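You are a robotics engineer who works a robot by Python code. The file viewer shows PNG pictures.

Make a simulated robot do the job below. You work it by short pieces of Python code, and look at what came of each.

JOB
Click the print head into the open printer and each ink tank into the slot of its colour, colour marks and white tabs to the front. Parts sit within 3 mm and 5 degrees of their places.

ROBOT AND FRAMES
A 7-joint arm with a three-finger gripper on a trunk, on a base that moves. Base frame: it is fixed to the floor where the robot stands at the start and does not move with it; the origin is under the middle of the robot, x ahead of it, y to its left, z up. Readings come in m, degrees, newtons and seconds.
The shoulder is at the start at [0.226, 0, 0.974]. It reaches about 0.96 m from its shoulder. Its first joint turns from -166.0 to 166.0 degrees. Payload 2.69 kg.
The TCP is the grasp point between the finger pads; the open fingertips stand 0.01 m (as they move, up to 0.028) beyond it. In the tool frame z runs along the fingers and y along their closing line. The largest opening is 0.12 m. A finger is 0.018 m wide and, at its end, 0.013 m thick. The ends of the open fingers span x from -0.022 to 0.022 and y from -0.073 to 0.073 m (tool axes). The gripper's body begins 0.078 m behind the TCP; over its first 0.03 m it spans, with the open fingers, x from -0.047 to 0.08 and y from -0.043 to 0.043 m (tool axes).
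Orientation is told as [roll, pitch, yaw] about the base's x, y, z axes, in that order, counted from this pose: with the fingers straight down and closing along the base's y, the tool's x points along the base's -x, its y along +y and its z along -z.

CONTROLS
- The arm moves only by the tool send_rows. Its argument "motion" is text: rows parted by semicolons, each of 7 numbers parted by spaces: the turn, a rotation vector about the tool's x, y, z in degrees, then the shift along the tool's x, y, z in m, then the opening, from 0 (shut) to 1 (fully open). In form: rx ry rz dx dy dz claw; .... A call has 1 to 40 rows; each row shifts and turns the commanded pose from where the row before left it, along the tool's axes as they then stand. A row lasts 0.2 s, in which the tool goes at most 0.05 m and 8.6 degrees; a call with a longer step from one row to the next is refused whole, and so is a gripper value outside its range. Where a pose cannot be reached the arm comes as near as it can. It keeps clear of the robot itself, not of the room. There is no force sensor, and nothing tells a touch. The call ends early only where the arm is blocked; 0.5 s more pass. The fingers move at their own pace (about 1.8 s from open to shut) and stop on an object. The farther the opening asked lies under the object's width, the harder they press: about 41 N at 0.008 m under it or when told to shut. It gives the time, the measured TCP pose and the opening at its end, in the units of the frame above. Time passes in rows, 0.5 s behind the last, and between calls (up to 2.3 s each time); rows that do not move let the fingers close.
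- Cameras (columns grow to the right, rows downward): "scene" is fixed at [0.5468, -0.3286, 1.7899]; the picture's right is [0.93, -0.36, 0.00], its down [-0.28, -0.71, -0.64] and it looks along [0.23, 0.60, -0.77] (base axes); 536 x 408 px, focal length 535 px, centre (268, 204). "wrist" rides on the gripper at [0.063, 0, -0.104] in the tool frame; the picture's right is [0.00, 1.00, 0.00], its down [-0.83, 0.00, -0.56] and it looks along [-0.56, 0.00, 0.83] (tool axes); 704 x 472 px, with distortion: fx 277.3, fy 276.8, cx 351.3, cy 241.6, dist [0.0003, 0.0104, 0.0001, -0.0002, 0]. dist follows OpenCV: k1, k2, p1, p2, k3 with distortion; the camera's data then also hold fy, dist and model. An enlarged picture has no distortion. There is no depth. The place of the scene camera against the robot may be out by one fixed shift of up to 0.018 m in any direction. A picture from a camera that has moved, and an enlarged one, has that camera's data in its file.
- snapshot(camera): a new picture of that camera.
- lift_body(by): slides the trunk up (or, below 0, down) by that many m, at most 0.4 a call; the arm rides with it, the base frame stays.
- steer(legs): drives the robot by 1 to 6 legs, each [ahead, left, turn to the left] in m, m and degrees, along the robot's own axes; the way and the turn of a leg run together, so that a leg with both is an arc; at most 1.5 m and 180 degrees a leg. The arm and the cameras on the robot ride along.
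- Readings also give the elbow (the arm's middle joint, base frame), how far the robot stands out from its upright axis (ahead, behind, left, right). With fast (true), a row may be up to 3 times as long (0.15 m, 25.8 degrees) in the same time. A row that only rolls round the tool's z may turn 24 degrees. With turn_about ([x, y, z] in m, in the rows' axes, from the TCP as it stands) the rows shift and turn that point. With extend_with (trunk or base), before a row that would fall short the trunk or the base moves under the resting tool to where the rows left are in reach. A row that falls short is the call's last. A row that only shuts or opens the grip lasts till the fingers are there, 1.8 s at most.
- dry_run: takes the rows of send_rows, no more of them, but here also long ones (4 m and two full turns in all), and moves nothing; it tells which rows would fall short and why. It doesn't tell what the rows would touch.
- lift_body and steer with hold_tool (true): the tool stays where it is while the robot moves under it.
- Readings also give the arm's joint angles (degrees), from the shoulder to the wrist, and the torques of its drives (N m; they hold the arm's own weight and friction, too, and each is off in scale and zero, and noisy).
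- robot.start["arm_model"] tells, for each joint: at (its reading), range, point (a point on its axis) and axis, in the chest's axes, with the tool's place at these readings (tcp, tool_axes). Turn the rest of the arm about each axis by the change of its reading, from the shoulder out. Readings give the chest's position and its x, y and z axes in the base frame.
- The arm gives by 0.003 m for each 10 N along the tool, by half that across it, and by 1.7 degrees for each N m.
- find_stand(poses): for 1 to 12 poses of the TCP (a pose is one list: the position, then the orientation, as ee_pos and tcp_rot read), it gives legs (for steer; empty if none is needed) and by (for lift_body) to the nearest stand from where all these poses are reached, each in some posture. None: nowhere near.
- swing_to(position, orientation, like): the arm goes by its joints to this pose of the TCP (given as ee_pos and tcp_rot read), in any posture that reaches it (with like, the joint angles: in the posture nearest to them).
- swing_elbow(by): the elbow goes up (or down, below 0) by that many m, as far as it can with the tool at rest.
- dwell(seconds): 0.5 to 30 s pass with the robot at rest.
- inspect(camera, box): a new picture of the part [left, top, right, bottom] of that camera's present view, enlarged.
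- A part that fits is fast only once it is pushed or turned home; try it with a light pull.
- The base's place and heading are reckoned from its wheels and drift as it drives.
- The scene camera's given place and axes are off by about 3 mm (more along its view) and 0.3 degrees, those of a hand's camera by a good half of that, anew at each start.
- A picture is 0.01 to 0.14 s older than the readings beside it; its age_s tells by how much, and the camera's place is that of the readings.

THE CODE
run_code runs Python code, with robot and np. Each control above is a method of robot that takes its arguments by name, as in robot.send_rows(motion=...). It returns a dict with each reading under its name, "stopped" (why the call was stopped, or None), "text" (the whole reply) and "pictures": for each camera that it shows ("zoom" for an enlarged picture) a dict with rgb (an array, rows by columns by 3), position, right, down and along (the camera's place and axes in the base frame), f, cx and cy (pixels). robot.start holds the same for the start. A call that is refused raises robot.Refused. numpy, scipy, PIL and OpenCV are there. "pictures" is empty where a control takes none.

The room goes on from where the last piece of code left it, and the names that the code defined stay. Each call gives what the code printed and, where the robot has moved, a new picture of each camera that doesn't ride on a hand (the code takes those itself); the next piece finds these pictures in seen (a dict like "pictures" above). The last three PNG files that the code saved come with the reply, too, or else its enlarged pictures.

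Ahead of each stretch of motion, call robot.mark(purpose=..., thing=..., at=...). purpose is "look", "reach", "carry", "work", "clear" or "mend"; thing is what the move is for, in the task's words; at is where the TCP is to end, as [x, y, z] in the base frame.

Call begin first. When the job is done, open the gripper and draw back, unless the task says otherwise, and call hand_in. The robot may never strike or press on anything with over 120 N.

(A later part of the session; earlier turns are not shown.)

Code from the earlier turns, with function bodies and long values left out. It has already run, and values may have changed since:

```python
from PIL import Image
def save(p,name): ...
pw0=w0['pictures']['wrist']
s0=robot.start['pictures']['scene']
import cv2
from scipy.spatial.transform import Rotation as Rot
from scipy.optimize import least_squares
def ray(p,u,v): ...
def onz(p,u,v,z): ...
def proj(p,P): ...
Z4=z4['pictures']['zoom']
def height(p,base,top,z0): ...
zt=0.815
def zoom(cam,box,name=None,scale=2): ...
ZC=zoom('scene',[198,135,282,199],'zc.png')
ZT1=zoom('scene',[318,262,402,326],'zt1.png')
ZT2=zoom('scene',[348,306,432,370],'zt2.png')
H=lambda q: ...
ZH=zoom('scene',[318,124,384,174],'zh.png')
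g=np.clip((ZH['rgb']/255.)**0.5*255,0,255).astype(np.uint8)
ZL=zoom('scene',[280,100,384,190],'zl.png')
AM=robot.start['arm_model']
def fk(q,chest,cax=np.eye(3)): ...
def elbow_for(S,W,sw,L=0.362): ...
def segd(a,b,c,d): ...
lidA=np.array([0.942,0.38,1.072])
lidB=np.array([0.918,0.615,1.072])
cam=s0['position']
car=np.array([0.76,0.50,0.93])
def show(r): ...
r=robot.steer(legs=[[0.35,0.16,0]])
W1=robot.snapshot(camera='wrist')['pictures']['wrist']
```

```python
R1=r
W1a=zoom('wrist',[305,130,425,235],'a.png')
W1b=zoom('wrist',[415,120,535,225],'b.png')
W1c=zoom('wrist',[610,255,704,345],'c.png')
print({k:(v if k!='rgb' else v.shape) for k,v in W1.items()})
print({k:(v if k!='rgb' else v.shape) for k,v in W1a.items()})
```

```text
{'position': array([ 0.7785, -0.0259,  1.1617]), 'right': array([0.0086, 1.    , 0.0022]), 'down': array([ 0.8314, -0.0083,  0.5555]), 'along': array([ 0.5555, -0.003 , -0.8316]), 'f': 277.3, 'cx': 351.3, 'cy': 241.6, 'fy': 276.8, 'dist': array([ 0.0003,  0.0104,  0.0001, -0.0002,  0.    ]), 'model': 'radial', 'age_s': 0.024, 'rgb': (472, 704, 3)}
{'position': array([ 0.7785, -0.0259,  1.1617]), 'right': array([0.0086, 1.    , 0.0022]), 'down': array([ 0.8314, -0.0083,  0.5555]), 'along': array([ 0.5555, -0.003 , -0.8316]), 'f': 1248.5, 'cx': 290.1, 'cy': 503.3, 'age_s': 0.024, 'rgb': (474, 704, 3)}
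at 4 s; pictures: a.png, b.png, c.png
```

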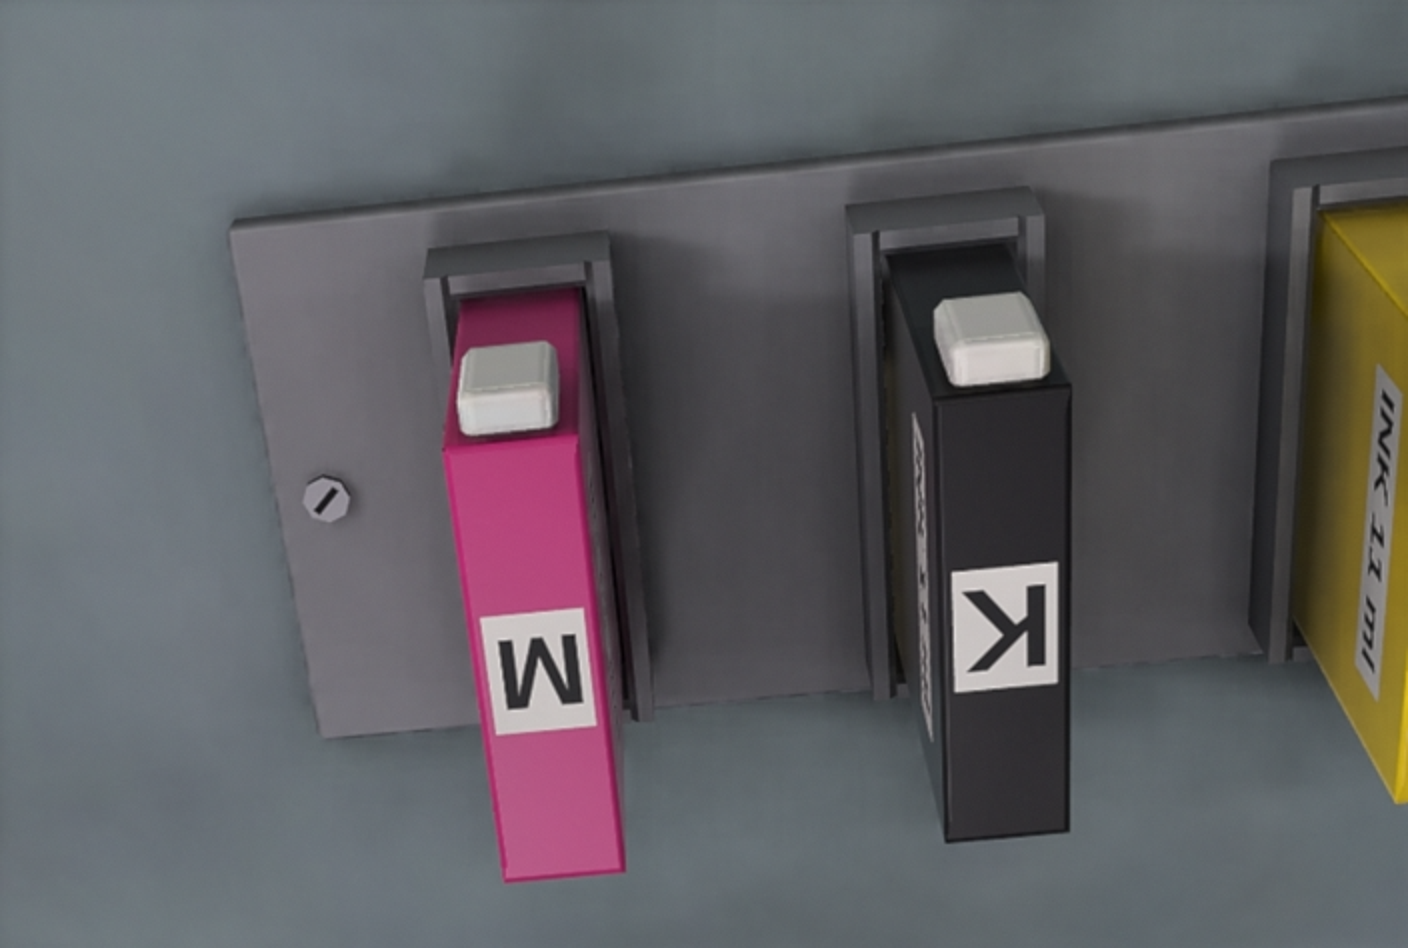

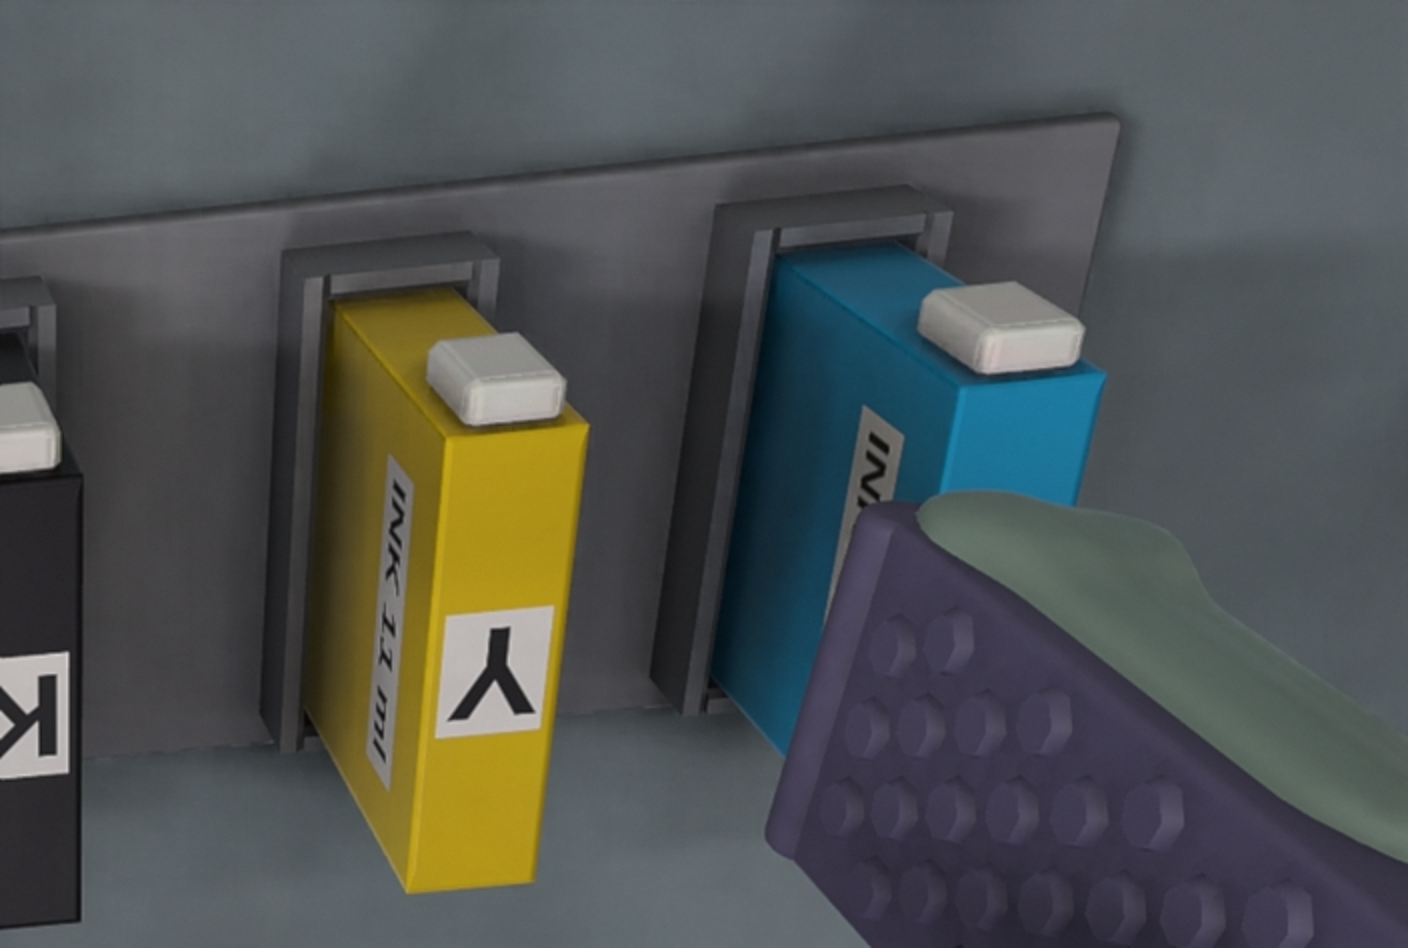

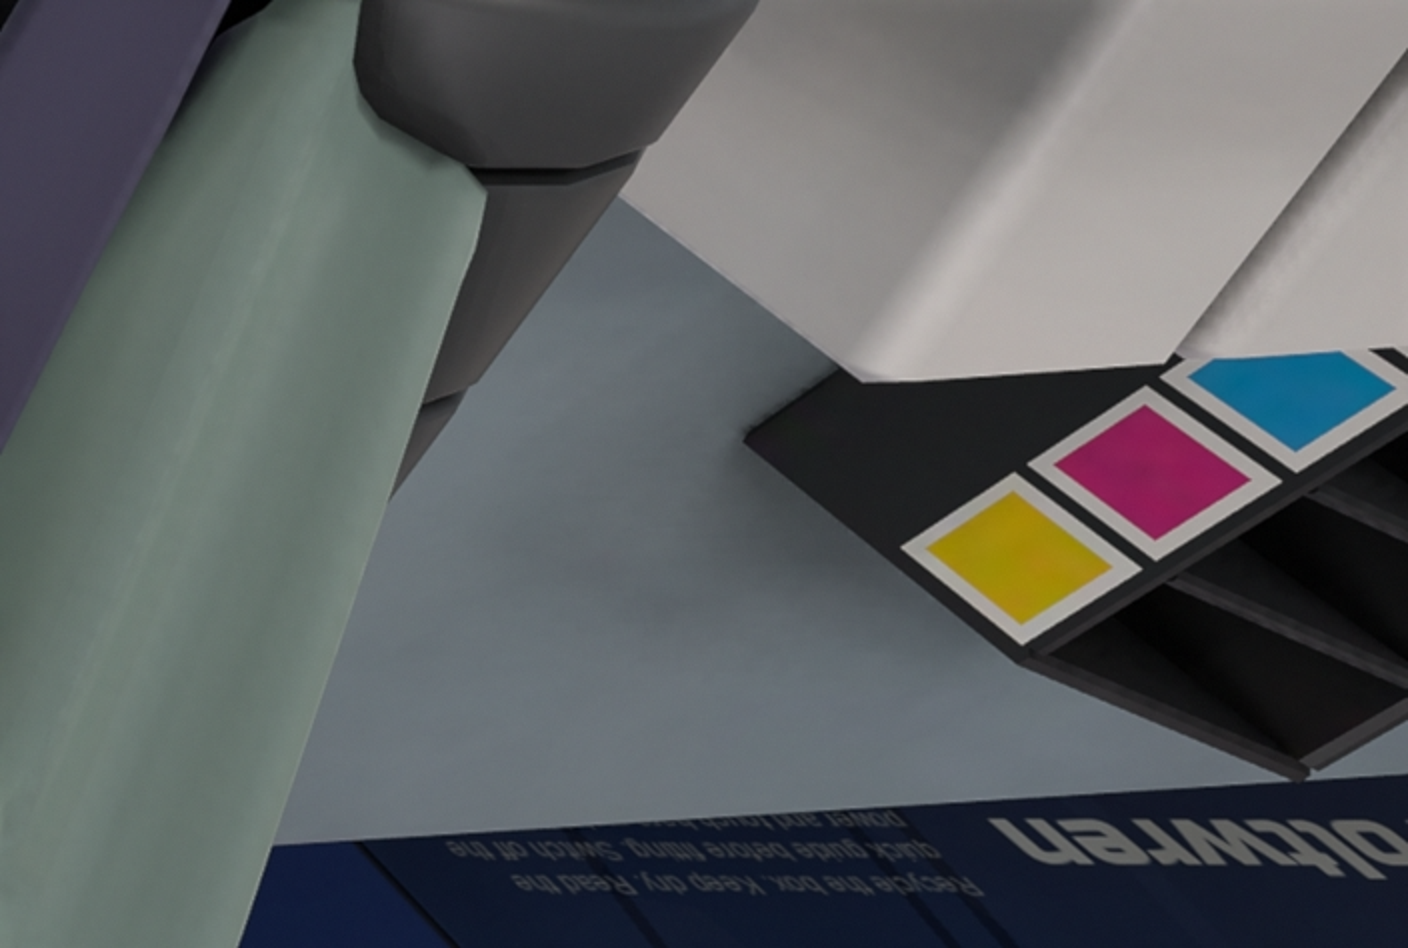

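```python
PR={} # name:(value, prior mean, sigma)
def par(n,v,s): PR[n]=[v,v,s]
for a in 'xyz':
    par('sc_'+a,0,0.012); par('scr_'+a,0,np.radians(0.3 if a!='z' else 0.5)); par('wm_'+a,0,0.0015); par('wmr_'+a,0,np.radians(0.18))
par('zt',0.815,0.05);par('tL',0.055,0.01);par('tW',0.0146,0.01);par('tz',0.877,0.05);par('ts',0.0125,0.01)
for n,(x,y) in dict(C=(0.906,0.1475),Y=(0.9115,0.0946),K=(0.9168,0.042),M=(0.922,-0.011)).items():
    par(n+'x',x,0.1);par(n+'y',y,0.1);par(n+'a',0.1,0.5)
for n,v in dict(hx=1.094,hy=0.512,hW=0.076,hD=0.061,hH=0.044,hp=0.018,hs=0.0165,hs2=0.0165,hzl=0.034).items(): par(n,v,0.05)
par('ha',np.radians(67),0.5)
for n,v in dict(cx=0.778,cy=0.52,cz=0.91,cD=0.073,cW=0.087).items(): par(n,v,0.05)
par('ca',0.095,0.5)
def rz(a): c,s=np.cos(a),np.sin(a); return np.array([[c,-s,0],[s,c,0],[0,0,1]])
SG={'FL':(-1,1),'FR':(-1,-1),'BR':(1,-1),'BL':(1,1)}
def head_local(v,k):
    if k[0] in 'KCMY':
        i='KCMY'.index(k[0]); sy={'L':1,'R':-1}[k[2]]; sz={'T':1,'B':-1}[k[1]]
        return np.array([-v['hD']/2-0.0002,(1.5-i)*v['hp']+sy*v['hs']/2,v['hzl']+sz*v['hs2']/2])
    s=SG[k[1:]]; return np.array([s[0]*v['hD']/2,s[1]*v['hW']/2,v['hH'] if k[0]=='t' else 0])
def tank_local(v,k):
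    if k[0]=='l': s=SG[k[1:]]; return np.array([s[0]*v['ts']/2,s[1]*v['ts']/2,0.0002])
    s=SG[k]; return np.array([s[0]*v['tL']/2,s[1]*v['tW']/2,0])
MODELS={}
def point(v,o,k):
    if o in MODELS: return MODELS[o](v,k)
    if o in 'CYKM': return np.array([v[o+'x'],v[o+'y'],v['tz']])+rz(v[o+'a'])@tank_local(v,k)
    if o=='h': return np.array([v['hx'],v['hy'],v['zt']])+rz(v['ha'])@head_local(v,k)
    if o=='c': s=SG[k]; return np.array([v['cx'],v['cy'],v['cz']])+rz(v['ca'])@np.array([s[0]*v['cD']/2,s[1]*v['cW']/2,0])
    if o=='p': return np.array([v[k+'_x'],v[k+'_y'],v[k+'_z']])
def g3(v,n): return np.array([v[n+'x'],v[n+'y'],v[n+'z']])
def camfix(v,p,view):
    q=dict(p); A=np.stack([p['right'],p['down'],p['along']],1); U,_,Vt=np.linalg.svd(A); A=U@Vt
    if view=='s':
        A=Rot.from_rotvec(g3(v,'scr_')).as_matrix()@A; pos=p['position']+g3(v,'sc_')
    else:
        pos=p['position']+A@g3(v,'wm_'); A=A@Rot.from_rotvec(g3(v,'wmr_')).as_matrix()
        if view+'_x' in v:
            pos=pos+g3(v,view+'_'); A=Rot.from_rotvec(g3(v,view+'r_')).as_matrix()@A
    q['position']=pos;q['right'],q['down'],q['along']=A.T; return q
OBS=[]
def obs(p,view,o,d,sig=2.0,scale=2):
    if view!='s' and view+'_x' not in PR:
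        for a in 'xyz': par(view+'_'+a,0,0.0006); par(view+'r_'+a,0,np.radians(0.1))
    OBS.append((p,view,o,{k:np.array(q,float)/scale for k,q in d.items()},sig/scale))
def solve(verbose=True,names=None):
    global V,COV,NM
    NM=list(PR); x0=np.array([PR[n][0] for n in NM]); m=np.array([PR[n][1] for n in NM]); s=np.array([PR[n][2] for n in NM])
    def f(x,det=False):
        v=dict(zip(NM,x)); out=[(x-m)/s]
        for p,view,o,d,sig in OBS:
            q=camfix(v,p,view); e=(proj(q,[point(v,o,k) for k in d])-np.array(list(d.values())))/sig
            out.append(e.ravel())
            if det and np.abs(e).max()>det: print(view,o,{k:tuple(np.round(ee,1)) for k,ee in zip(d,e) if np.abs(ee).max()>det})
        return np.concatenate(out)
    r=least_squares(f,x0,x_scale=np.minimum(s,0.01),loss='soft_l1',f_scale=2.0)
    for n,x in zip(NM,r.x): PR[n][0]=x
    V=dict(zip(NM,r.x)); COV=np.linalg.inv(r.jac.T@r.jac)
    if verbose:
        f(r.x,2.0); print('rms',np.sqrt(np.mean(r.fun**2)).round(2))
        sd=np.sqrt(np.diag(COV)); o=[]
        for n,x,e in zip(NM,r.x,sd):
            if names is None and n[0]=='W': continue
            if names is not None and not any(n.startswith(a) for a in names): continue
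            ang=('r_' in n) or n.endswith('a')
            o.append(f"{n}={np.degrees(x):.2f}°±{np.degrees(e):.2f}" if ang else f"{n}={x*1000:.1f}±{e*1000:.1f}")
        print('  '.join(o))
def T8(c,l=None):
    d=dict(zip(['FL','FR','BR','BL'],c))
    if l: d.update(zip(['lFL','lFR','lBR','lBL'],l))
    return {k:q for k,q in d.items() if q is not None}
obs(ZT1,'s','C',T8([(234,231),(284,304),(582,166),(532,96)],[(351,186),(390,242),(469,206),(429,150)]))
obs(ZT1,'s','Y',T8([(418,498),(472,577),(777,431),(723,356)],[(538,453),(580,512),(661,473),(619,413)]))
obs(ZT2,'s','K',T8([(231,222),(287,302),(598,149),(541,70)],[(352,172),(397,237),(481,196),(436,131)]))
obs(ZT2,'s','M',T8([(439,526),(499,611),(816,447),(754,363)],[(562,472),(611,540),(695,496),(647,428)]))
obs(W1a,'W1','M',T8([(579,436),(443,449),(504,882),(626,872)],[(583,608),(480,617),(497,735),(596,726)]))
obs(W1a,'W1','K',T8([(1072,385),(932,398),(945,842),(1070,831)],[(1058,562),(952,570),(955,692),(1058,683)]))
obs(W1b,'W1','Y',T8([(589,423),(445,435),(407,893),(535,882)],[(553,605),(446,616),(435,739),(540,729)]))
obs(W1b,'W1','C',T8([(1106,373),(959,386),None,None]))
def LB(c,q): return {c+k:p for k,p in zip(['TL','TR','BR','BL'],q) if p is not None}
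obs(ZH,'s','h',{**LB('K',[(309,451),(417,455),(404,541),(296,538)]),**LB('C',[(427,455),(537,459),(524,545),(415,542)]),**LB('M',[(547,460),(657,463),(643,549),(535,546)]),**LB('Y',[(667,464),(778,467),(762,553),(654,550)]),'bFL':(267,638),'bFR':(755,657),'tBL':(283,168),'tBR':(767,185),'tFR':(793,459),'tFL':(294,441)})
obs(W1c,'W1','h',{**LB('Y',[(1142,568),(1022,645),(901,548),(1015,473)]),**LB('M',[(1282,481),(1156,560),(1028,465),(1146,387)]),'CBR':(1161,378),'CTR':(1297,472),'bFR':(743,440)},sig=3)
obs(ZC,'s','c',dict(FL=(114,213),FR=(308,524),BR=(685,392),BL=(480,89)),sig=3)
solve()
```

```text
s C {'lFL': (np.float64(0.3), np.float64(-2.2)), 'lFR': (np.float64(3.3), np.float64(1.7)), 'lBR': (np.float64(-0.7), np.float64(3.5)), 'lBL': (np.float64(-3.4), np.float64(-0.2))}
s Y {'lFL': (np.float64(0.3), np.float64(-3.1)), 'lFR': (np.float64(3.1), np.float64(1.3)), 'lBR': (np.float64(-1.2), np.float64(3.6)), 'lBL': (np.float64(-4.2), np.float64(-0.0))}
s K {'lFL': (np.float64(0.8), np.float64(-2.5)), 'lFR': (np.float64(3.6), np.float64(0.9)), 'lBR': (np.float64(-1.4), np.float64(3.1)), 'lBL': (np.float64(-4.4), np.float64(-0.0))}
s M {'lFL': (np.float64(1.1), np.float64(-3.3)), 'lFR': (np.float64(3.6), np.float64(0.9)), 'lBR': (np.float64(-0.8), np.float64(3.5)), 'lBL': (np.float64(-3.9), np.float64(-0.4))}
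W1 M {'lFL': (np.float64(3.5), np.float64(2.9)), 'lFR': (np.float64(-2.5), np.float64(4.0)), 'lBR': (np.float64(-3.8), np.float64(-3.5)), 'lBL': (np.float64(2.8), np.float64(-4.3))}
W1 K {'lFL': (np.float64(2.9), np.float64(3.0)), 'lFR': (np.float64(-2.9), np.float64(4.6)), 'lBR': (np.float64(-3.1), np.float64(-3.8)), 'lBL': (np.float64(2.7), np.float64(-4.6))}
W1 Y {'lFL': (np.float64(2.9), np.float64(3.3)), 'lFR': (np.float64(-3.7), np.float64(3.5)), 'lBR': (np.float64(-3.0), np.float64(-4.3)), 'lBL': (np.float64(3.0), np.float64(-4.7))}
rms 1.48
sc_x=-7.8±4.9  scr_x=0.17°±0.18  wm_x=0.2±1.5  wmr_x=0.17°±0.17  sc_y=-8.5±5.9  scr_y=0.08°±0.16  wm_y=0.1±1.5  wmr_y=-0.04°±0.16  sc_z=-2.3±10.3  scr_z=-0.23°±0.19  wm_z=0.1±1.5  wmr_z=-0.06°±0.17  zt=853.3±6.2  tL=52.9±0.9  tW=14.2±0.3  tz=912.7±4.6  ts=12.6±0.2  Cx=884.7±2.6  Cy=121.3±3.1  Ca=5.52°±0.35  Yx=889.6±2.6  Yy=70.5±2.5  Ya=5.44°±0.27  Kx=894.5±2.7  Ky=19.8±2.0  Ka=5.48°±0.27  Mx=899.4±2.7  My=-31.0±1.8  Ma=5.52°±0.27  hx=1067.1±5.5  hy=470.4±8.8  hW=72.7±1.2  hD=58.9±1.1  hH=41.4±0.8  hp=17.6±0.3  hs=15.9±0.3  hs2=17.5±0.3  hzl=30.9±0.6  ha=65.63°±0.27  cx=773.6±9.9  cy=516.9±34.2  cz=906.1±35.3  cD=73.8±3.1  cW=88.4±3.7  ca=5.39°±0.38
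at 4 s; pictures: none, as the robot has not moved
```

```python
par('ts2',0.0135,0.01)
def tank_local(v,k):
    if k[0]=='l': s=SG[k[1:]]; return np.array([s[0]*v['ts2']/2,s[1]*v['ts']/2,0.0002])
    s=SG[k]; return np.array([s[0]*v['tL']/2,s[1]*v['tW']/2,0])
solve()
def SC(p): return camfix(V,p,'s')
zt=V['zt']
hp=height(SC(Z4),(414,301),(424,240),zt)[1][2]; print('printer top',hp)
for q in [(203,327),(424,240),(280,57),(87,116),(118,122),(222,302),(347,252),(223,85)]: print(q,onz(SC(Z4),*q,hp))
print('lid',height(SC(ZL),(412/2,650/2),(452/2,240/2),hp),'support',height(SC(ZL),(478/2,676/2),(514/2,378/2),hp))
S1=seen['scene']; q=SC(S1)
P,T=fk(R1['joint angles'],np.array(R1['chest position']),np.array(R1['chest axes']))
print(P); print(proj(q,P))
im=np.array(S1['rgb']).copy(); im=cv2.resize(im,None,fx=2,fy=2,interpolation=cv2.INTER_CUBIC)
for u in proj(q,P): cv2.circle(im,(int(u[0]*2),int(u[1]*2)),4,(255,0,0),-1)
Image.fromarray(im).save('a.png')
```

```text
rms 0.41
sc_x=-9.0±4.9  scr_x=0.06°±0.18  wm_x=0.2±1.5  wmr_x=0.04°±0.15  sc_y=-6.9±5.8  scr_y=-0.05°±0.16  wm_y=0.1±1.5  wmr_y=-0.06°±0.16  sc_z=-2.2±10.3  scr_z=-0.24°±0.20  wm_z=0.1±1.5  wmr_z=-0.08°±0.17  zt=854.6±6.1  tL=52.9±0.9  tW=14.2±0.2  tz=913.3±4.5  ts=11.2±0.2  Cx=885.3±2.6  Cy=120.9±3.1  Ca=5.69°±0.34  Yx=890.3±2.6  Yy=70.2±2.5  Ya=5.57°±0.27  Kx=895.1±2.6  Ky=19.5±2.0  Ka=5.51°±0.26  Mx=900.0±2.7  My=-31.2±1.8  Ma=5.54°±0.26  hx=1067.1±5.5  hy=468.9±8.7  hW=72.6±1.2  hD=58.7±1.1  hH=41.3±0.8  hp=17.5±0.3  hs=15.9±0.3  hs2=17.4±0.3  hzl=30.8±0.6  ha=65.74°±0.27  cx=774.3±9.9  cy=516.3±34.1  cz=905.6±35.3  cD=73.8±3.1  cW=88.2±3.7  ca=5.44°±0.38  ts2=14.3±0.3
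printer top 0.9783114737785851
(203, 327) [0.6633 0.2265 0.9783]
(424, 240) [0.9555 0.2516 0.9783]
(280, 57) [0.9222 0.6512 0.9783]
(87, 116) [0.624  0.6259 0.9783]
(118, 122) [0.661  0.5981 0.9783]
(222, 302) [0.6946 0.252  0.9783]
(347, 252) [0.8599 0.2684 0.9783]
(223, 85) [0.8221 0.6206 0.9783]
lid (array([0.9156, 0.3422, 0.9783]), array([0.9151, 0.3425, 1.103 ])) support (array([0.9262, 0.3292, 0.9783]), array([0.9262, 0.3292, 1.0712]))
[[ 0.5844  0.1565  1.1332]
 [ 0.5844  0.1565  1.0332]
 [ 0.5671  0.0533  1.0599]
 [ 0.5555 -0.187   1.1429]
 [ 0.6546 -0.1544  1.2033]
 [ 0.8426 -0.0255  1.2925]
 [ 0.8425 -0.0254  1.2225]
 [ 0.8423 -0.0254  1.0571]]
[[177.7632 242.2018]
 [185.5407 277.9065]
 [191.0622 327.0061]
 [233.5314 481.5793]
 [307.1143 400.9263]
 [411.6325 214.8191]
 [400.3732 248.9406]
 [379.6973 311.7547]]
at 4 s; pictures: a.png
```

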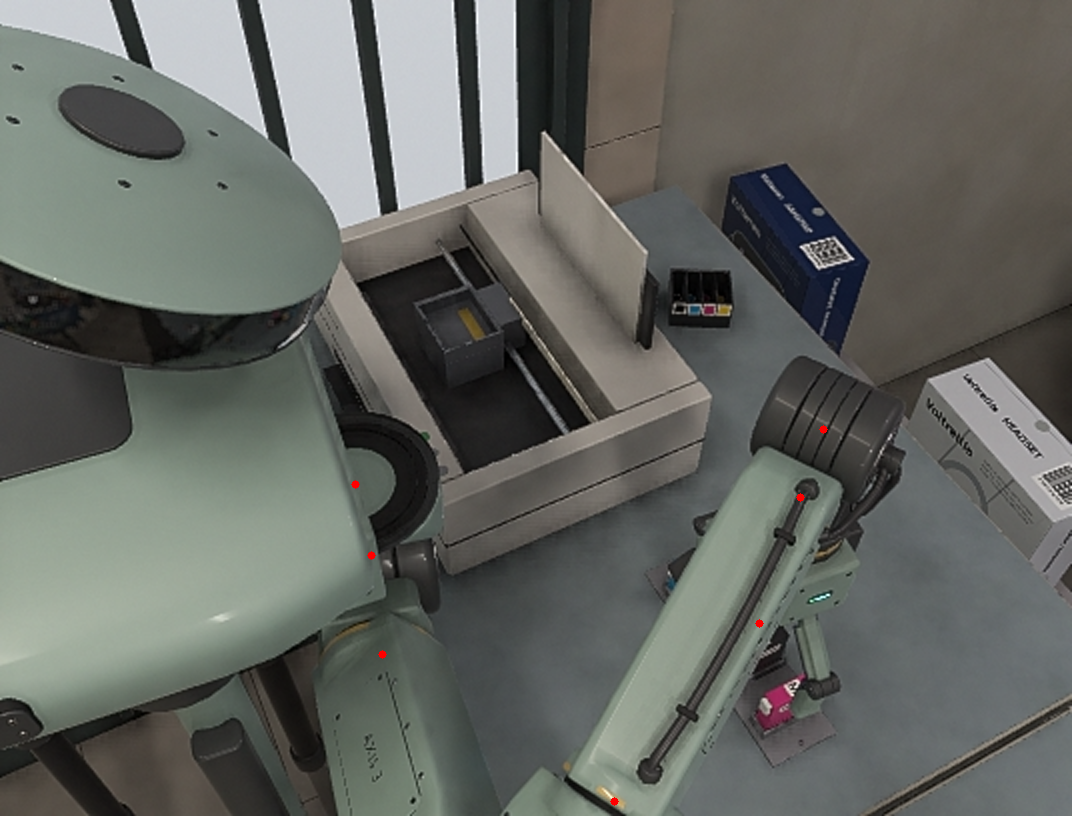

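```python
from scipy.interpolate import PchipInterpolator, CubicSpline
R0=np.diag([-1.,1,-1])
def Rof(rpy): return Rot.from_euler('xyz',rpy,degrees=True).as_matrix()@R0
def rpy_of(R): return Rot.from_matrix(R@R0.T).as_euler('xyz',degrees=True)
CMD=dict(p=np.array(R1['ee_pos'],float),R=Rof(R1['tcp_rot']),g=1.0)
LOG=[]
def plan(wps,vmax=0.042,wmax=7.0,acc=0.016,vend=None,start=None):
    """wps: list of (pos, rpy or None, grip or None); smooth path with eased ends"""
    c=start or CMD
    X=[np.r_[c['p'],rpy_of(c['R']),c['g']]]
    for p,o,g in wps:
        X.append(np.r_[p,X[-1][3:6] if o is None else o,X[-1][6] if g is None else g])
    X=np.array(X,float)
    def ds(D): return np.maximum(np.maximum(np.linalg.norm(D[:,:3],axis=1),np.linalg.norm(D[:,3:6],axis=1)*vmax/wmax),1e-6)
    s=np.r_[0,np.cumsum(ds(np.diff(X,axis=0)))]
    f=PchipInterpolator(s,X); ss=np.linspace(0,s[-1],1500); Y=f(ss)
    L=np.r_[0,np.cumsum(ds(np.diff(Y,axis=0)))]
    a_end=acc if vend is None else vend
    n=1
    while True:
        i=np.arange(n); v=np.minimum(vmax,np.minimum(acc*(i+1),a_end+acc*(n-1-i)*(1 if vend is None else 0.5)))
        if v.sum()>=L[-1]-1e-9: break
        n+=1
    cs=np.cumsum(v)/v.sum()*L[-1]
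    out=[f(np.interp(x,L,ss)) for x in cs]
    return [(y[:3],Rof(y[3:6]),float(np.clip(y[6],0,1))) for y in out]
def rows_of(poses):
    p,R=CMD['p'].copy(),CMD['R'].copy(); rows=[]; track=[]
    for P,Q,g in poses:
        d=np.round(R.T@(P-p),5); w=np.round(np.degrees(Rot.from_matrix(R.T@Q).as_rotvec()),3)
        rows.append(' '.join(f'{x:.3f}' for x in w)+' '+' '.join(f'{x:.5f}' for x in d)+f' {g:.4f}')
        p=p+R@d; R=R@Rot.from_rotvec(np.radians(w)).as_matrix(); track.append((p.copy(),R.copy(),g))
    return '; '.join(rows),track
def dry(poses): m,_=rows_of(poses); print(len(poses),'rows:',robot.dry_run(motion=m)['text'])
def go(poses,**kw):
    global LAST
    m,tr=rows_of(poses); r=robot.send_rows(motion=m,**kw); LAST=r
    CMD['p'],CMD['R'],CMD['g']=tr[-1]
    e=np.array(r['ee_pos'])-CMD['p']
    LOG.append((CMD['p'].copy(),CMD['R'].copy(),r))
    print(f"n={len(poses)} t={r['t']} stopped={r['stopped']} cmd={CMD['p']} {rpy_of(CMD['R']).round(2)} meas={r['ee_pos']} {r['tcp_rot']} err_mm={(e*1000).round(1)} grip={r['gripper_width']}")
    print('   q',r['joint angles'],'tau',r['joint torques'],'elbow',r['elbow'],'chest z',r['chest position'][2])
    if r['stopped']: print(r['text'])
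    return r
def hold(g,n=1): return [(CMD['p'].copy(),CMD['R'].copy(),g)]*n
def wsnap(name=None):
    p=robot.snapshot(camera='wrist')['pictures']['wrist']
    if name: Image.fromarray(p['rgb']).resize((1408,944),Image.BICUBIC).save(name)
    return p
pA=plan([([1.02,0.14,1.06],[0,0,28],0.95),([1.078,0.34,1.04],[0,0,56],0.88),([1.068,0.466,0.975],[0,0,65.7],0.84)])
for P,Q,g in pA: print(P,rpy_of(Q).round(1),round(g,2))
dry(pA)
```

```text
[ 0.8561 -0.0178  1.0576] [0.  0.  0.8] 1.0
[ 0.8816 -0.0021  1.0583] [0.  0.  3.9] 0.99
[0.9138 0.0203 1.0591] [0. 0. 8.] 0.99
[0.9442 0.0451 1.0596] [ 0.   0.  12.4] 0.98
[0.9723 0.0726 1.0599] [ 0.   0.  17.1] 0.97
[0.9973 0.1028 1.06  ] [ 0.   0.  22.1] 0.96
[1.018  0.1361 1.06  ] [ 0.   0.  27.4] 0.95
[1.0347 0.1716 1.0592] [ 0.  0. 33.] 0.94
[1.0494 0.2079 1.0569] [ 0.   0.  38.6] 0.93
[1.0619 0.245  1.0535] [ 0.   0.  44.2] 0.91
[1.0715 0.2828 1.0489] [ 0.   0.  49.4] 0.9
[1.0772 0.3212 1.0432] [ 0.  0. 54.] 0.89
[1.078  0.3595 1.0351] [ 0.   0.  57.8] 0.87
[1.0772 0.3956 1.0198] [ 0.  0. 61.] 0.86
[1.0745 0.4293 1.    ] [ 0.   0.  63.5] 0.85
[1.0707 0.4539 0.9834] [ 0.   0.  65.1] 0.84
[1.068 0.466 0.975] [ 0.   0.  65.7] 0.84
17 rows: every row is in reach
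at 4 s; pictures: scene
```

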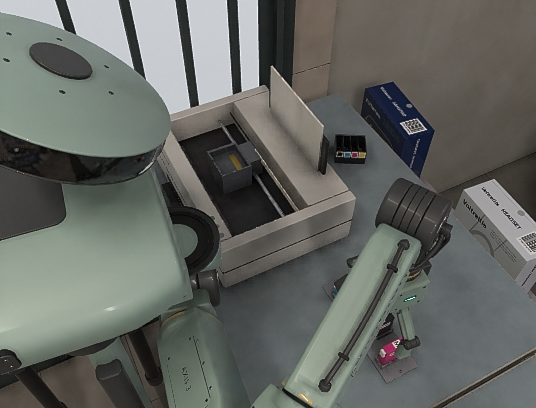

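```python
robot.mark(purpose='reach',thing='print head',at=[1.068,0.466,0.975])
R2=go(pA)
W2=wsnap('a.png')
```

```text
n=17 t=7.8 stopped=None cmd=[1.068 0.466 0.975] [ 0.   0.  65.7] meas=[1.0669, 0.4674, 0.9769] [-0.3, -0.1, 65.6] err_mm=[-1.1  1.4  1.9] grip=0.1017
   q [8.2, 109.3, -86.0, 79.3, 108.1, -97.3, 6.7] tau [-0.25, 21.53, 9.55, -1.76, 0.06, 0.0, -0.19] elbow [0.9267, 0.1393, 1.1576] chest z 1.034
at 8 s; pictures: scene, a.png
```

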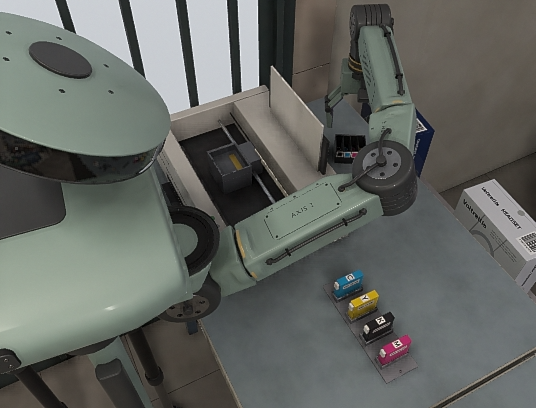

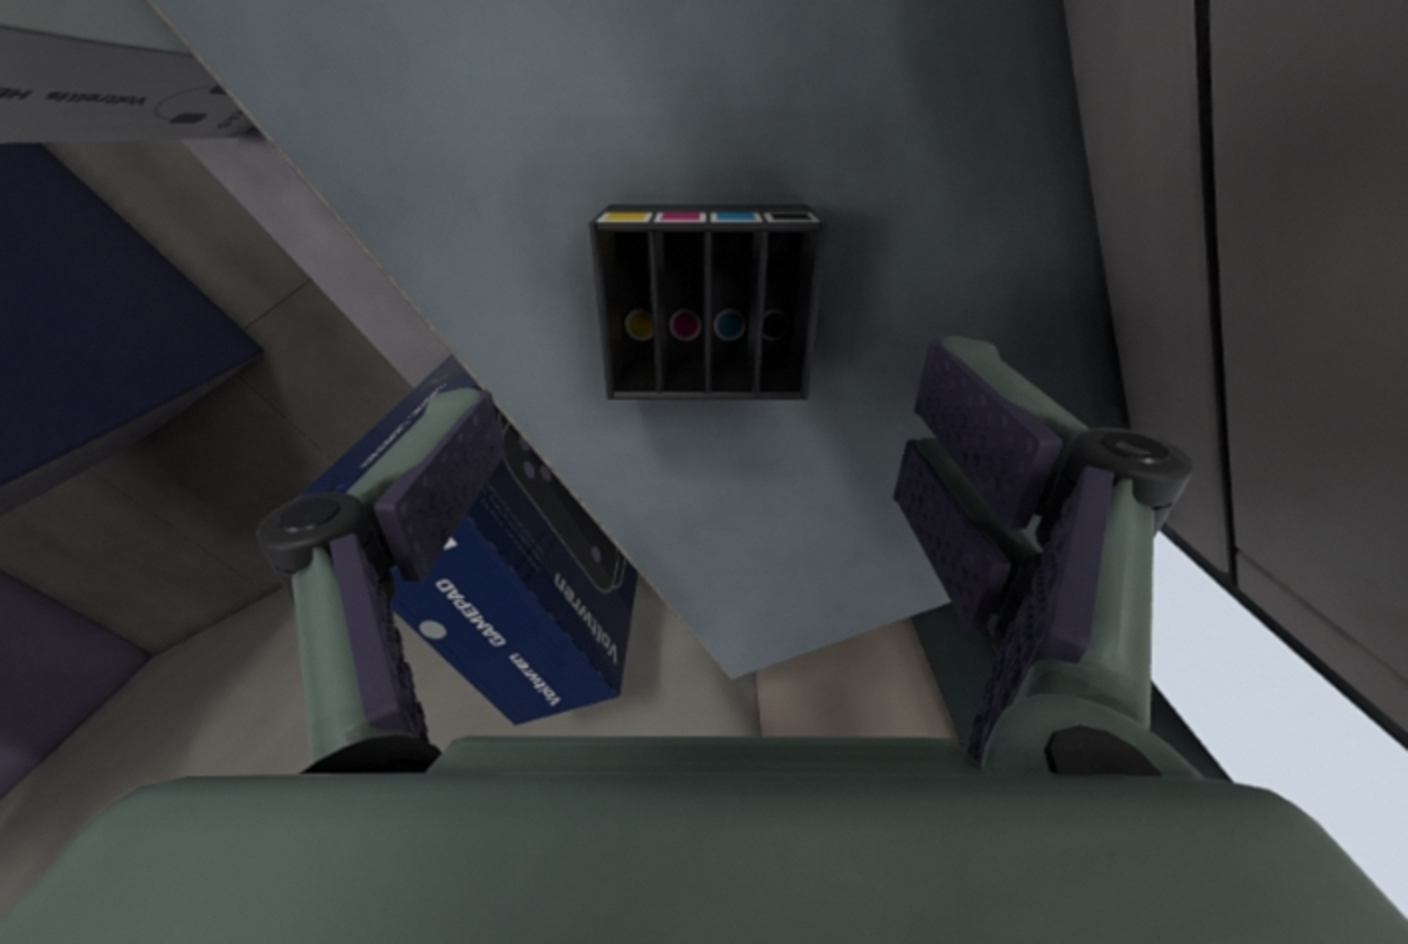

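```python
def zoomg(cam,box,name,gamma=0.55,scale=2):
    p=robot.inspect(camera=cam,box=box)['pictures']['zoom']
    g=np.clip((p['rgb']/255.)**gamma*255,0,255).astype(np.uint8); im=Image.fromarray(g)
    im.resize((im.width*scale,im.height*scale),Image.BICUBIC).save(name); return p
W2a=zoomg('wrist',[275,96,430,206],'a.png',0.5)
W2b=zoomg('wrist',[190,150,520,300],'b.png',0.6)
```

```text
at 8 s; pictures: a.png, b.png
```

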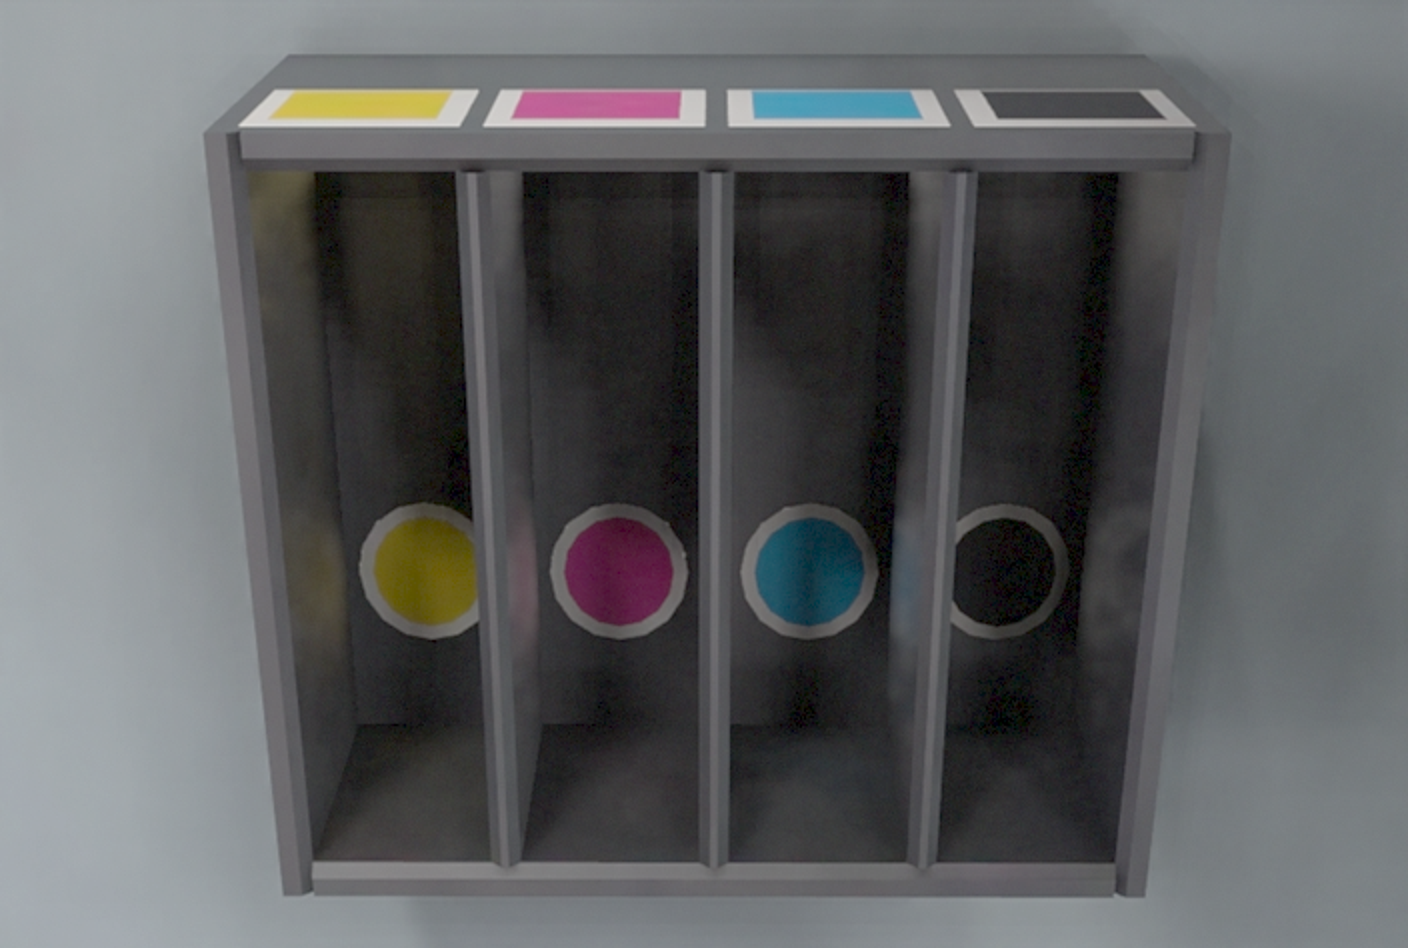

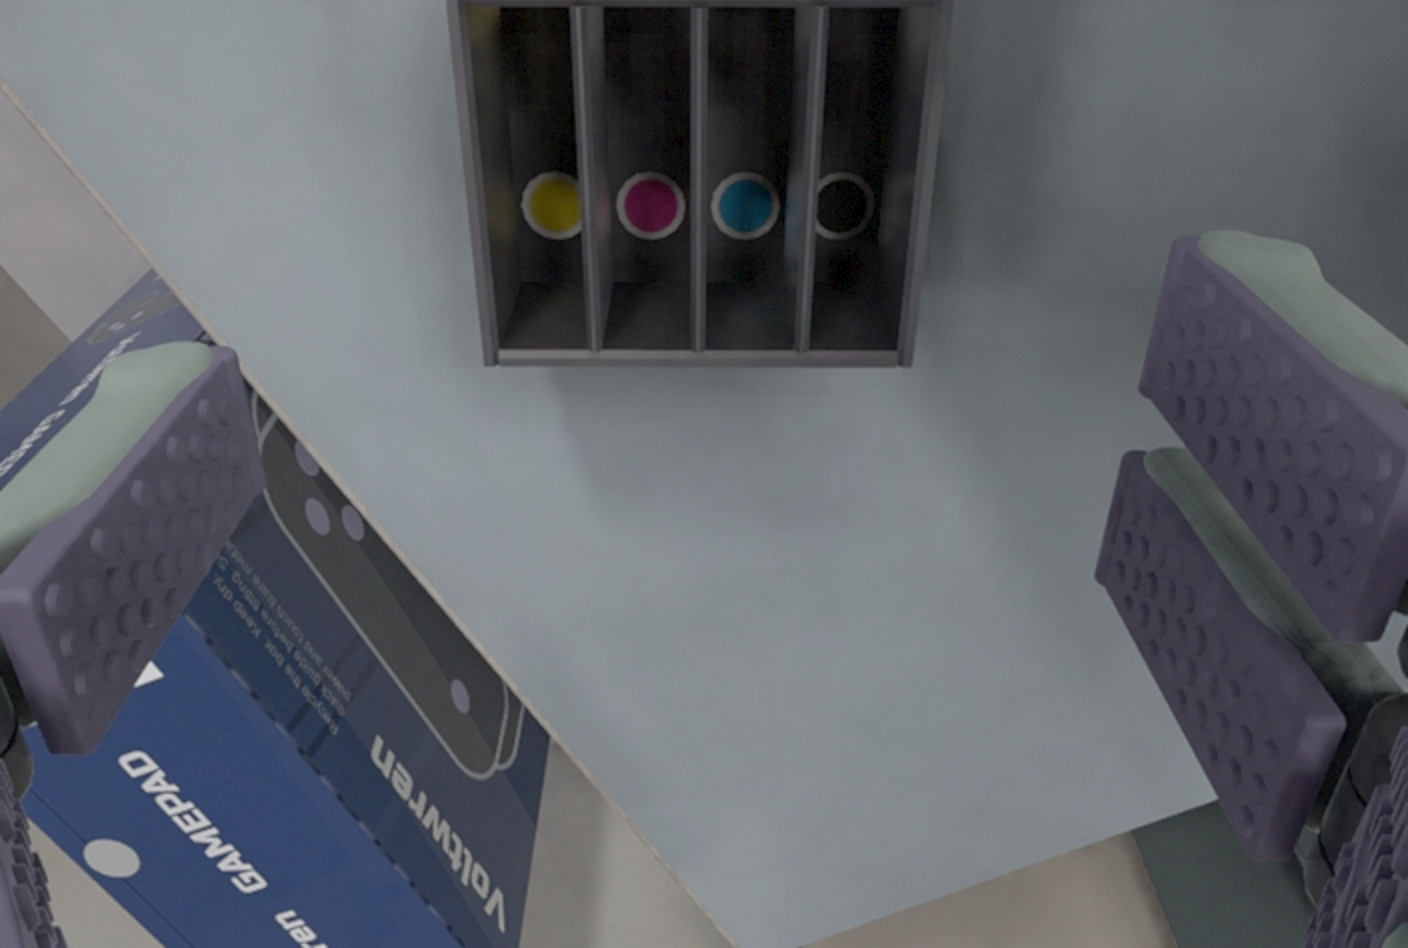

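```python
par('hfz',0.004,0.01);par('hfx',0.008,0.02)
_hl=head_local
def head_local(v,k):
    if k[0]=='o': return np.array([v['hfx'],(1.5-'KCMY'.index(k[1]))*v['hp'],v['hfz']])
    return _hl(v,k)
obs(W2a,'W2','h',{**LB('K',[(1194,127),(973,127),(955,90),(1160,90)]),**LB('C',[(950,127),(728,127),(728,90),(932,90)]),**LB('M',[(705,126),(483,126),(500,89),(705,89)]),**LB('Y',[(461,126),(238,126),(274,89),(479,89)]),'bFL':(1145,55),'bFR':(290,55),'tFL':(1230,133),'tFR':(205,133),'tBL':(1145,897),'tBR':(283,895),'oM':(619,571),'oC':(809,571)},sig=2)
solve()
CAMT=dict(position=np.array([0.063,0,-0.104]),right=np.array([0,1.,0]),down=np.array([-0.8304,0,-0.5572]),along=np.array([-0.5572,0,0.8304]))
for rr,p in ((robot.start,pw0),(R1,W1),(R2,W2)):
    R=Rof(rr['tcp_rot']); print(R.T@(p['position']-rr['ee_pos']),R.T@p['right'],R.T@p['down'],R.T@p['along'])
def toolcam(p): q=dict(p); q.update(CAMT); return q
def ony(p,u,v,y): o,d=ray(p,u,v); return o+d*(y-o[1])/d[1]
t=toolcam(W2b); h=0.1017/2
print('left tip',ony(t,236/2,350/2,-h),ony(t,265/2,487/2,-h),'pad root',ony(t,25/2,595/2,-h))
print('right tips',ony(t,1175/2,240/2,h),ony(t,1140/2,390/2,h),ony(t,1125/2,455/2,h),ony(t,1096/2,578/2,h))
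q=camfix(V,W2a,'W2'); top=V['zt']+V['hH']
def hl(P): return rz(V['ha']).T@(P-np.array([V['hx'],V['hy'],V['zt']]))*1000
for nm,u in dict(side_flat=(233,200),side_flat2=(210,200),front_flat=(700,159),back_flat=(700,879),div=(716,500),div2=(483,500),div3=(944,500)).items(): print(nm,hl(onz(q,u[0]/2,u[1]/2,top)))
for nm,u in dict(side_in=(251,200),front_in=(650,171),back_in=(650,863),divL=(700,500),divR=(731,500)).items(): print(nm,hl(onz(q,u[0]/2,u[1]/2,top-0.002)))
```

```text
rms 0.41
sc_x=-5.1±2.6  scr_x=0.05°±0.15  wm_x=-0.1±1.4  wmr_x=0.08°±0.11  sc_y=-2.1±2.8  scr_y=-0.05°±0.14  wm_y=0.3±1.3  wmr_y=-0.10°±0.11  sc_z=-12.4±4.9  scr_z=-0.23°±0.14  wm_z=0.1±1.4  wmr_z=-0.10°±0.13  zt=859.5±1.9  tL=52.0±0.3  tW=14.0±0.1  tz=917.5±2.1  ts=11.0±0.1  Cx=883.5±1.4  Cy=118.1±1.4  Ca=5.69°±0.32  Yx=888.4±1.5  Yy=68.2±1.4  Ya=5.56°±0.24  Kx=893.1±1.6  Ky=18.4±1.5  Ka=5.51°±0.23  Mx=898.0±1.6  My=-31.5±1.6  Ma=5.54°±0.23  hx=1062.5±1.7  hy=460.8±1.4  hW=71.5±0.3  hD=58.0±0.3  hH=40.5±0.4  hp=17.2±0.1  hs=15.6±0.1  hs2=17.1±0.2  hzl=30.2±0.3  ha=65.74°±0.17  cx=776.1±9.5  cy=513.5±34.1  cz=903.2±35.3  cD=73.1±3.0  cW=87.4±3.6  ca=5.45°±0.35  ts2=14.0±0.1  hfz=7.3±3.1  hfx=12.4±1.0
[ 0.064   0.0003 -0.1054] [ 0.0046  1.     -0.0005] [-0.8314  0.0035 -0.5557] [-0.5556  0.0029  0.8314]
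[ 0.0646 -0.0016 -0.1046] [ 0.0036  1.     -0.0022] [-0.8314  0.0019 -0.5555] [-0.5555  0.0038  0.8316]
[ 0.0644  0.0004 -0.1046] [ 0.0015  1.     -0.0012] [-0.8316  0.0006 -0.5555] [-0.5554  0.0019  0.8315]
left tip [ 0.0069 -0.0508  0.0189] [-0.0107 -0.0508  0.0182] pad root [ 0.0091 -0.0508 -0.0307]
right tips [0.0205 0.0508 0.0164] [0.0032 0.0508 0.0163] [-0.0051  0.0508  0.0162] [-0.0227  0.0509  0.0162]
side_flat [-24.6769 -34.1985  40.4588]
side_flat2 [-24.6756 -35.8281  40.4588]
front_flat [-27.3708  -1.1583  40.4588]
back_flat [27.5143 -1.0943 40.4588]
div [-3.6553  0.0783 40.4588]
div2 [ -3.6264 -17.5387  40.4588]
div3 [-3.6836 17.2938 40.4588]
side_in [-24.3285 -33.2823  38.4588]
front_in [-26.2642  -4.7169  38.4588]
back_in [26.9983 -5.2747 38.4588]
divL [-3.0723 -1.1394 38.4588]
divR [-3.0762  1.2287 38.4588]
at 8 s; pictures: none, as the robot has not moved
```

```python
rr=robot.snapshot(camera='wrist'); p=rr['pictures']['wrist']; print(rr.get('ee_pos'),rr.get('tcp_rot'),p['position'],p['right'],p['down'],W2['position'])
tgt=np.array([V['hx'],V['hy'],V['zt']+V['hH']+0.0097])-np.array([-0.0008,0.001,0.0014])
ya=np.degrees(V['ha'])
robot.mark(purpose='reach',thing='print head',at=[float(x) for x in tgt])
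ps=plan([([tgt[0],tgt[1],0.945],[0.15,0.05,ya],0.78),(tgt,None,0.74)],vmax=0.025,acc=0.01,vend=0.005)
ps.append((ps[-1][0],ps[-1][1],0.5))
R3=go(ps)
W3=wsnap('a.png')
```

```text
None None [1.0394 0.409  1.0814] [-0.9113  0.4117 -0.004 ] [0.3399 0.7579 0.5569] [1.0394 0.409  1.0814]
n=7 t=10.3 stopped=None cmd=[1.0633 0.4598 0.9082] [ 0.15  0.05 65.74] meas=[1.0611, 0.4598, 0.9105] [0.1, 0.1, 65.8] err_mm=[-2.2  0.   2.3] grip=0.0717
   q [10.7, 104.6, -89.1, 85.4, 104.6, -92.1, 8.6] tau [-0.32, 21.25, 9.14, -1.56, 0.1, -0.13, -0.23] elbow [0.9324, 0.1242, 1.1211] chest z 1.032
at 10 s; pictures: scene, a.png
```

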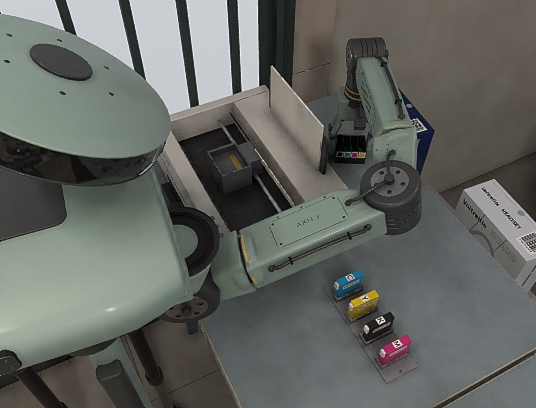

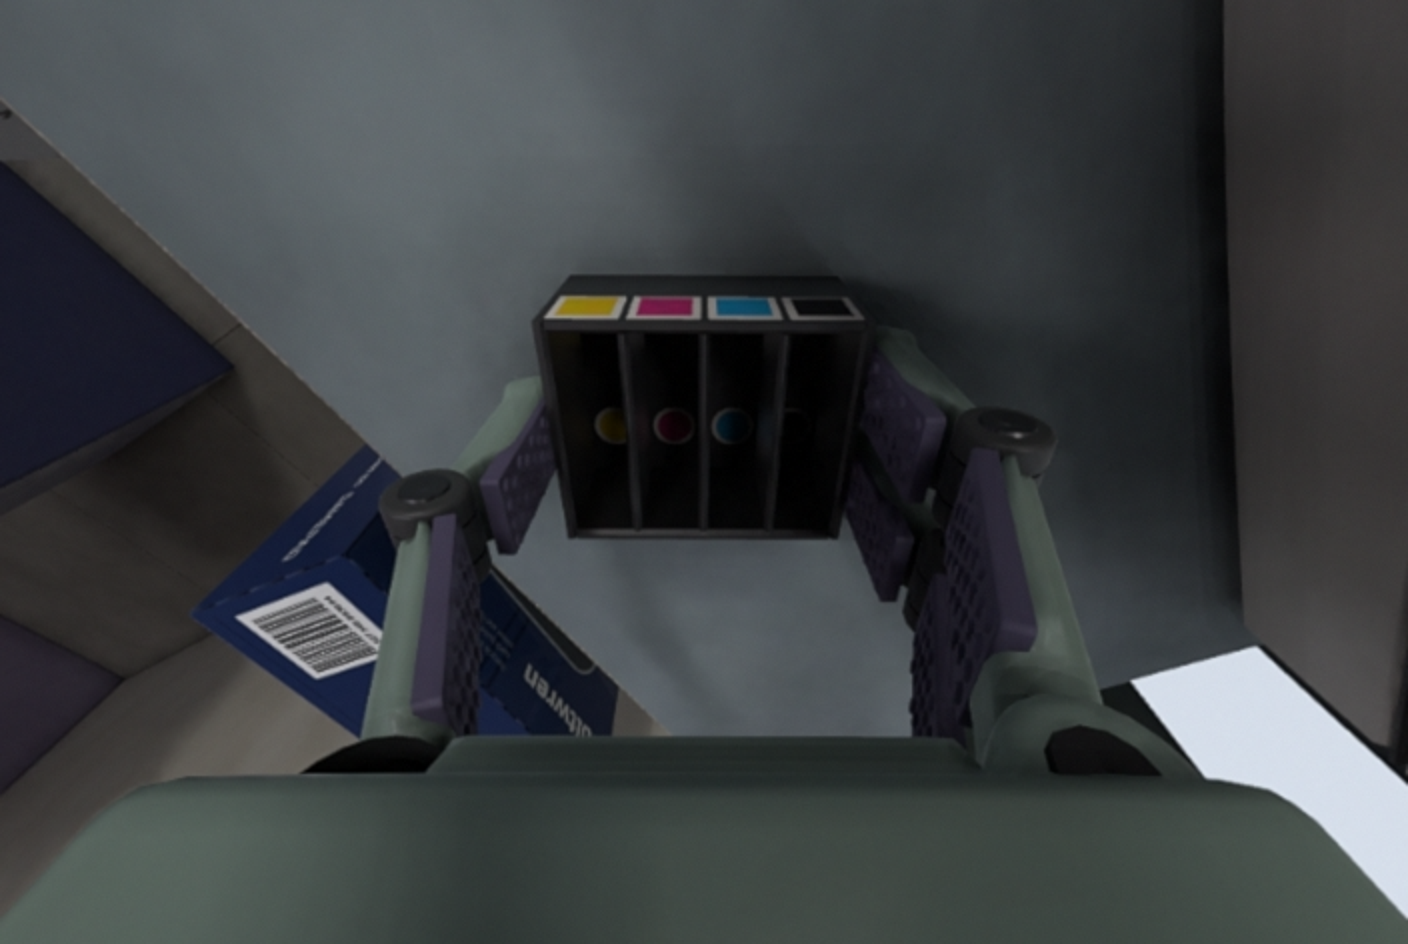

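```python
W3a=zoomg('wrist',[245,130,455,275],'a.png',0.5)
S3h=zoomg('scene',[318,120,384,170],'b.png',0.5)
```

```text
at 10 s; pictures: a.png, b.png
```

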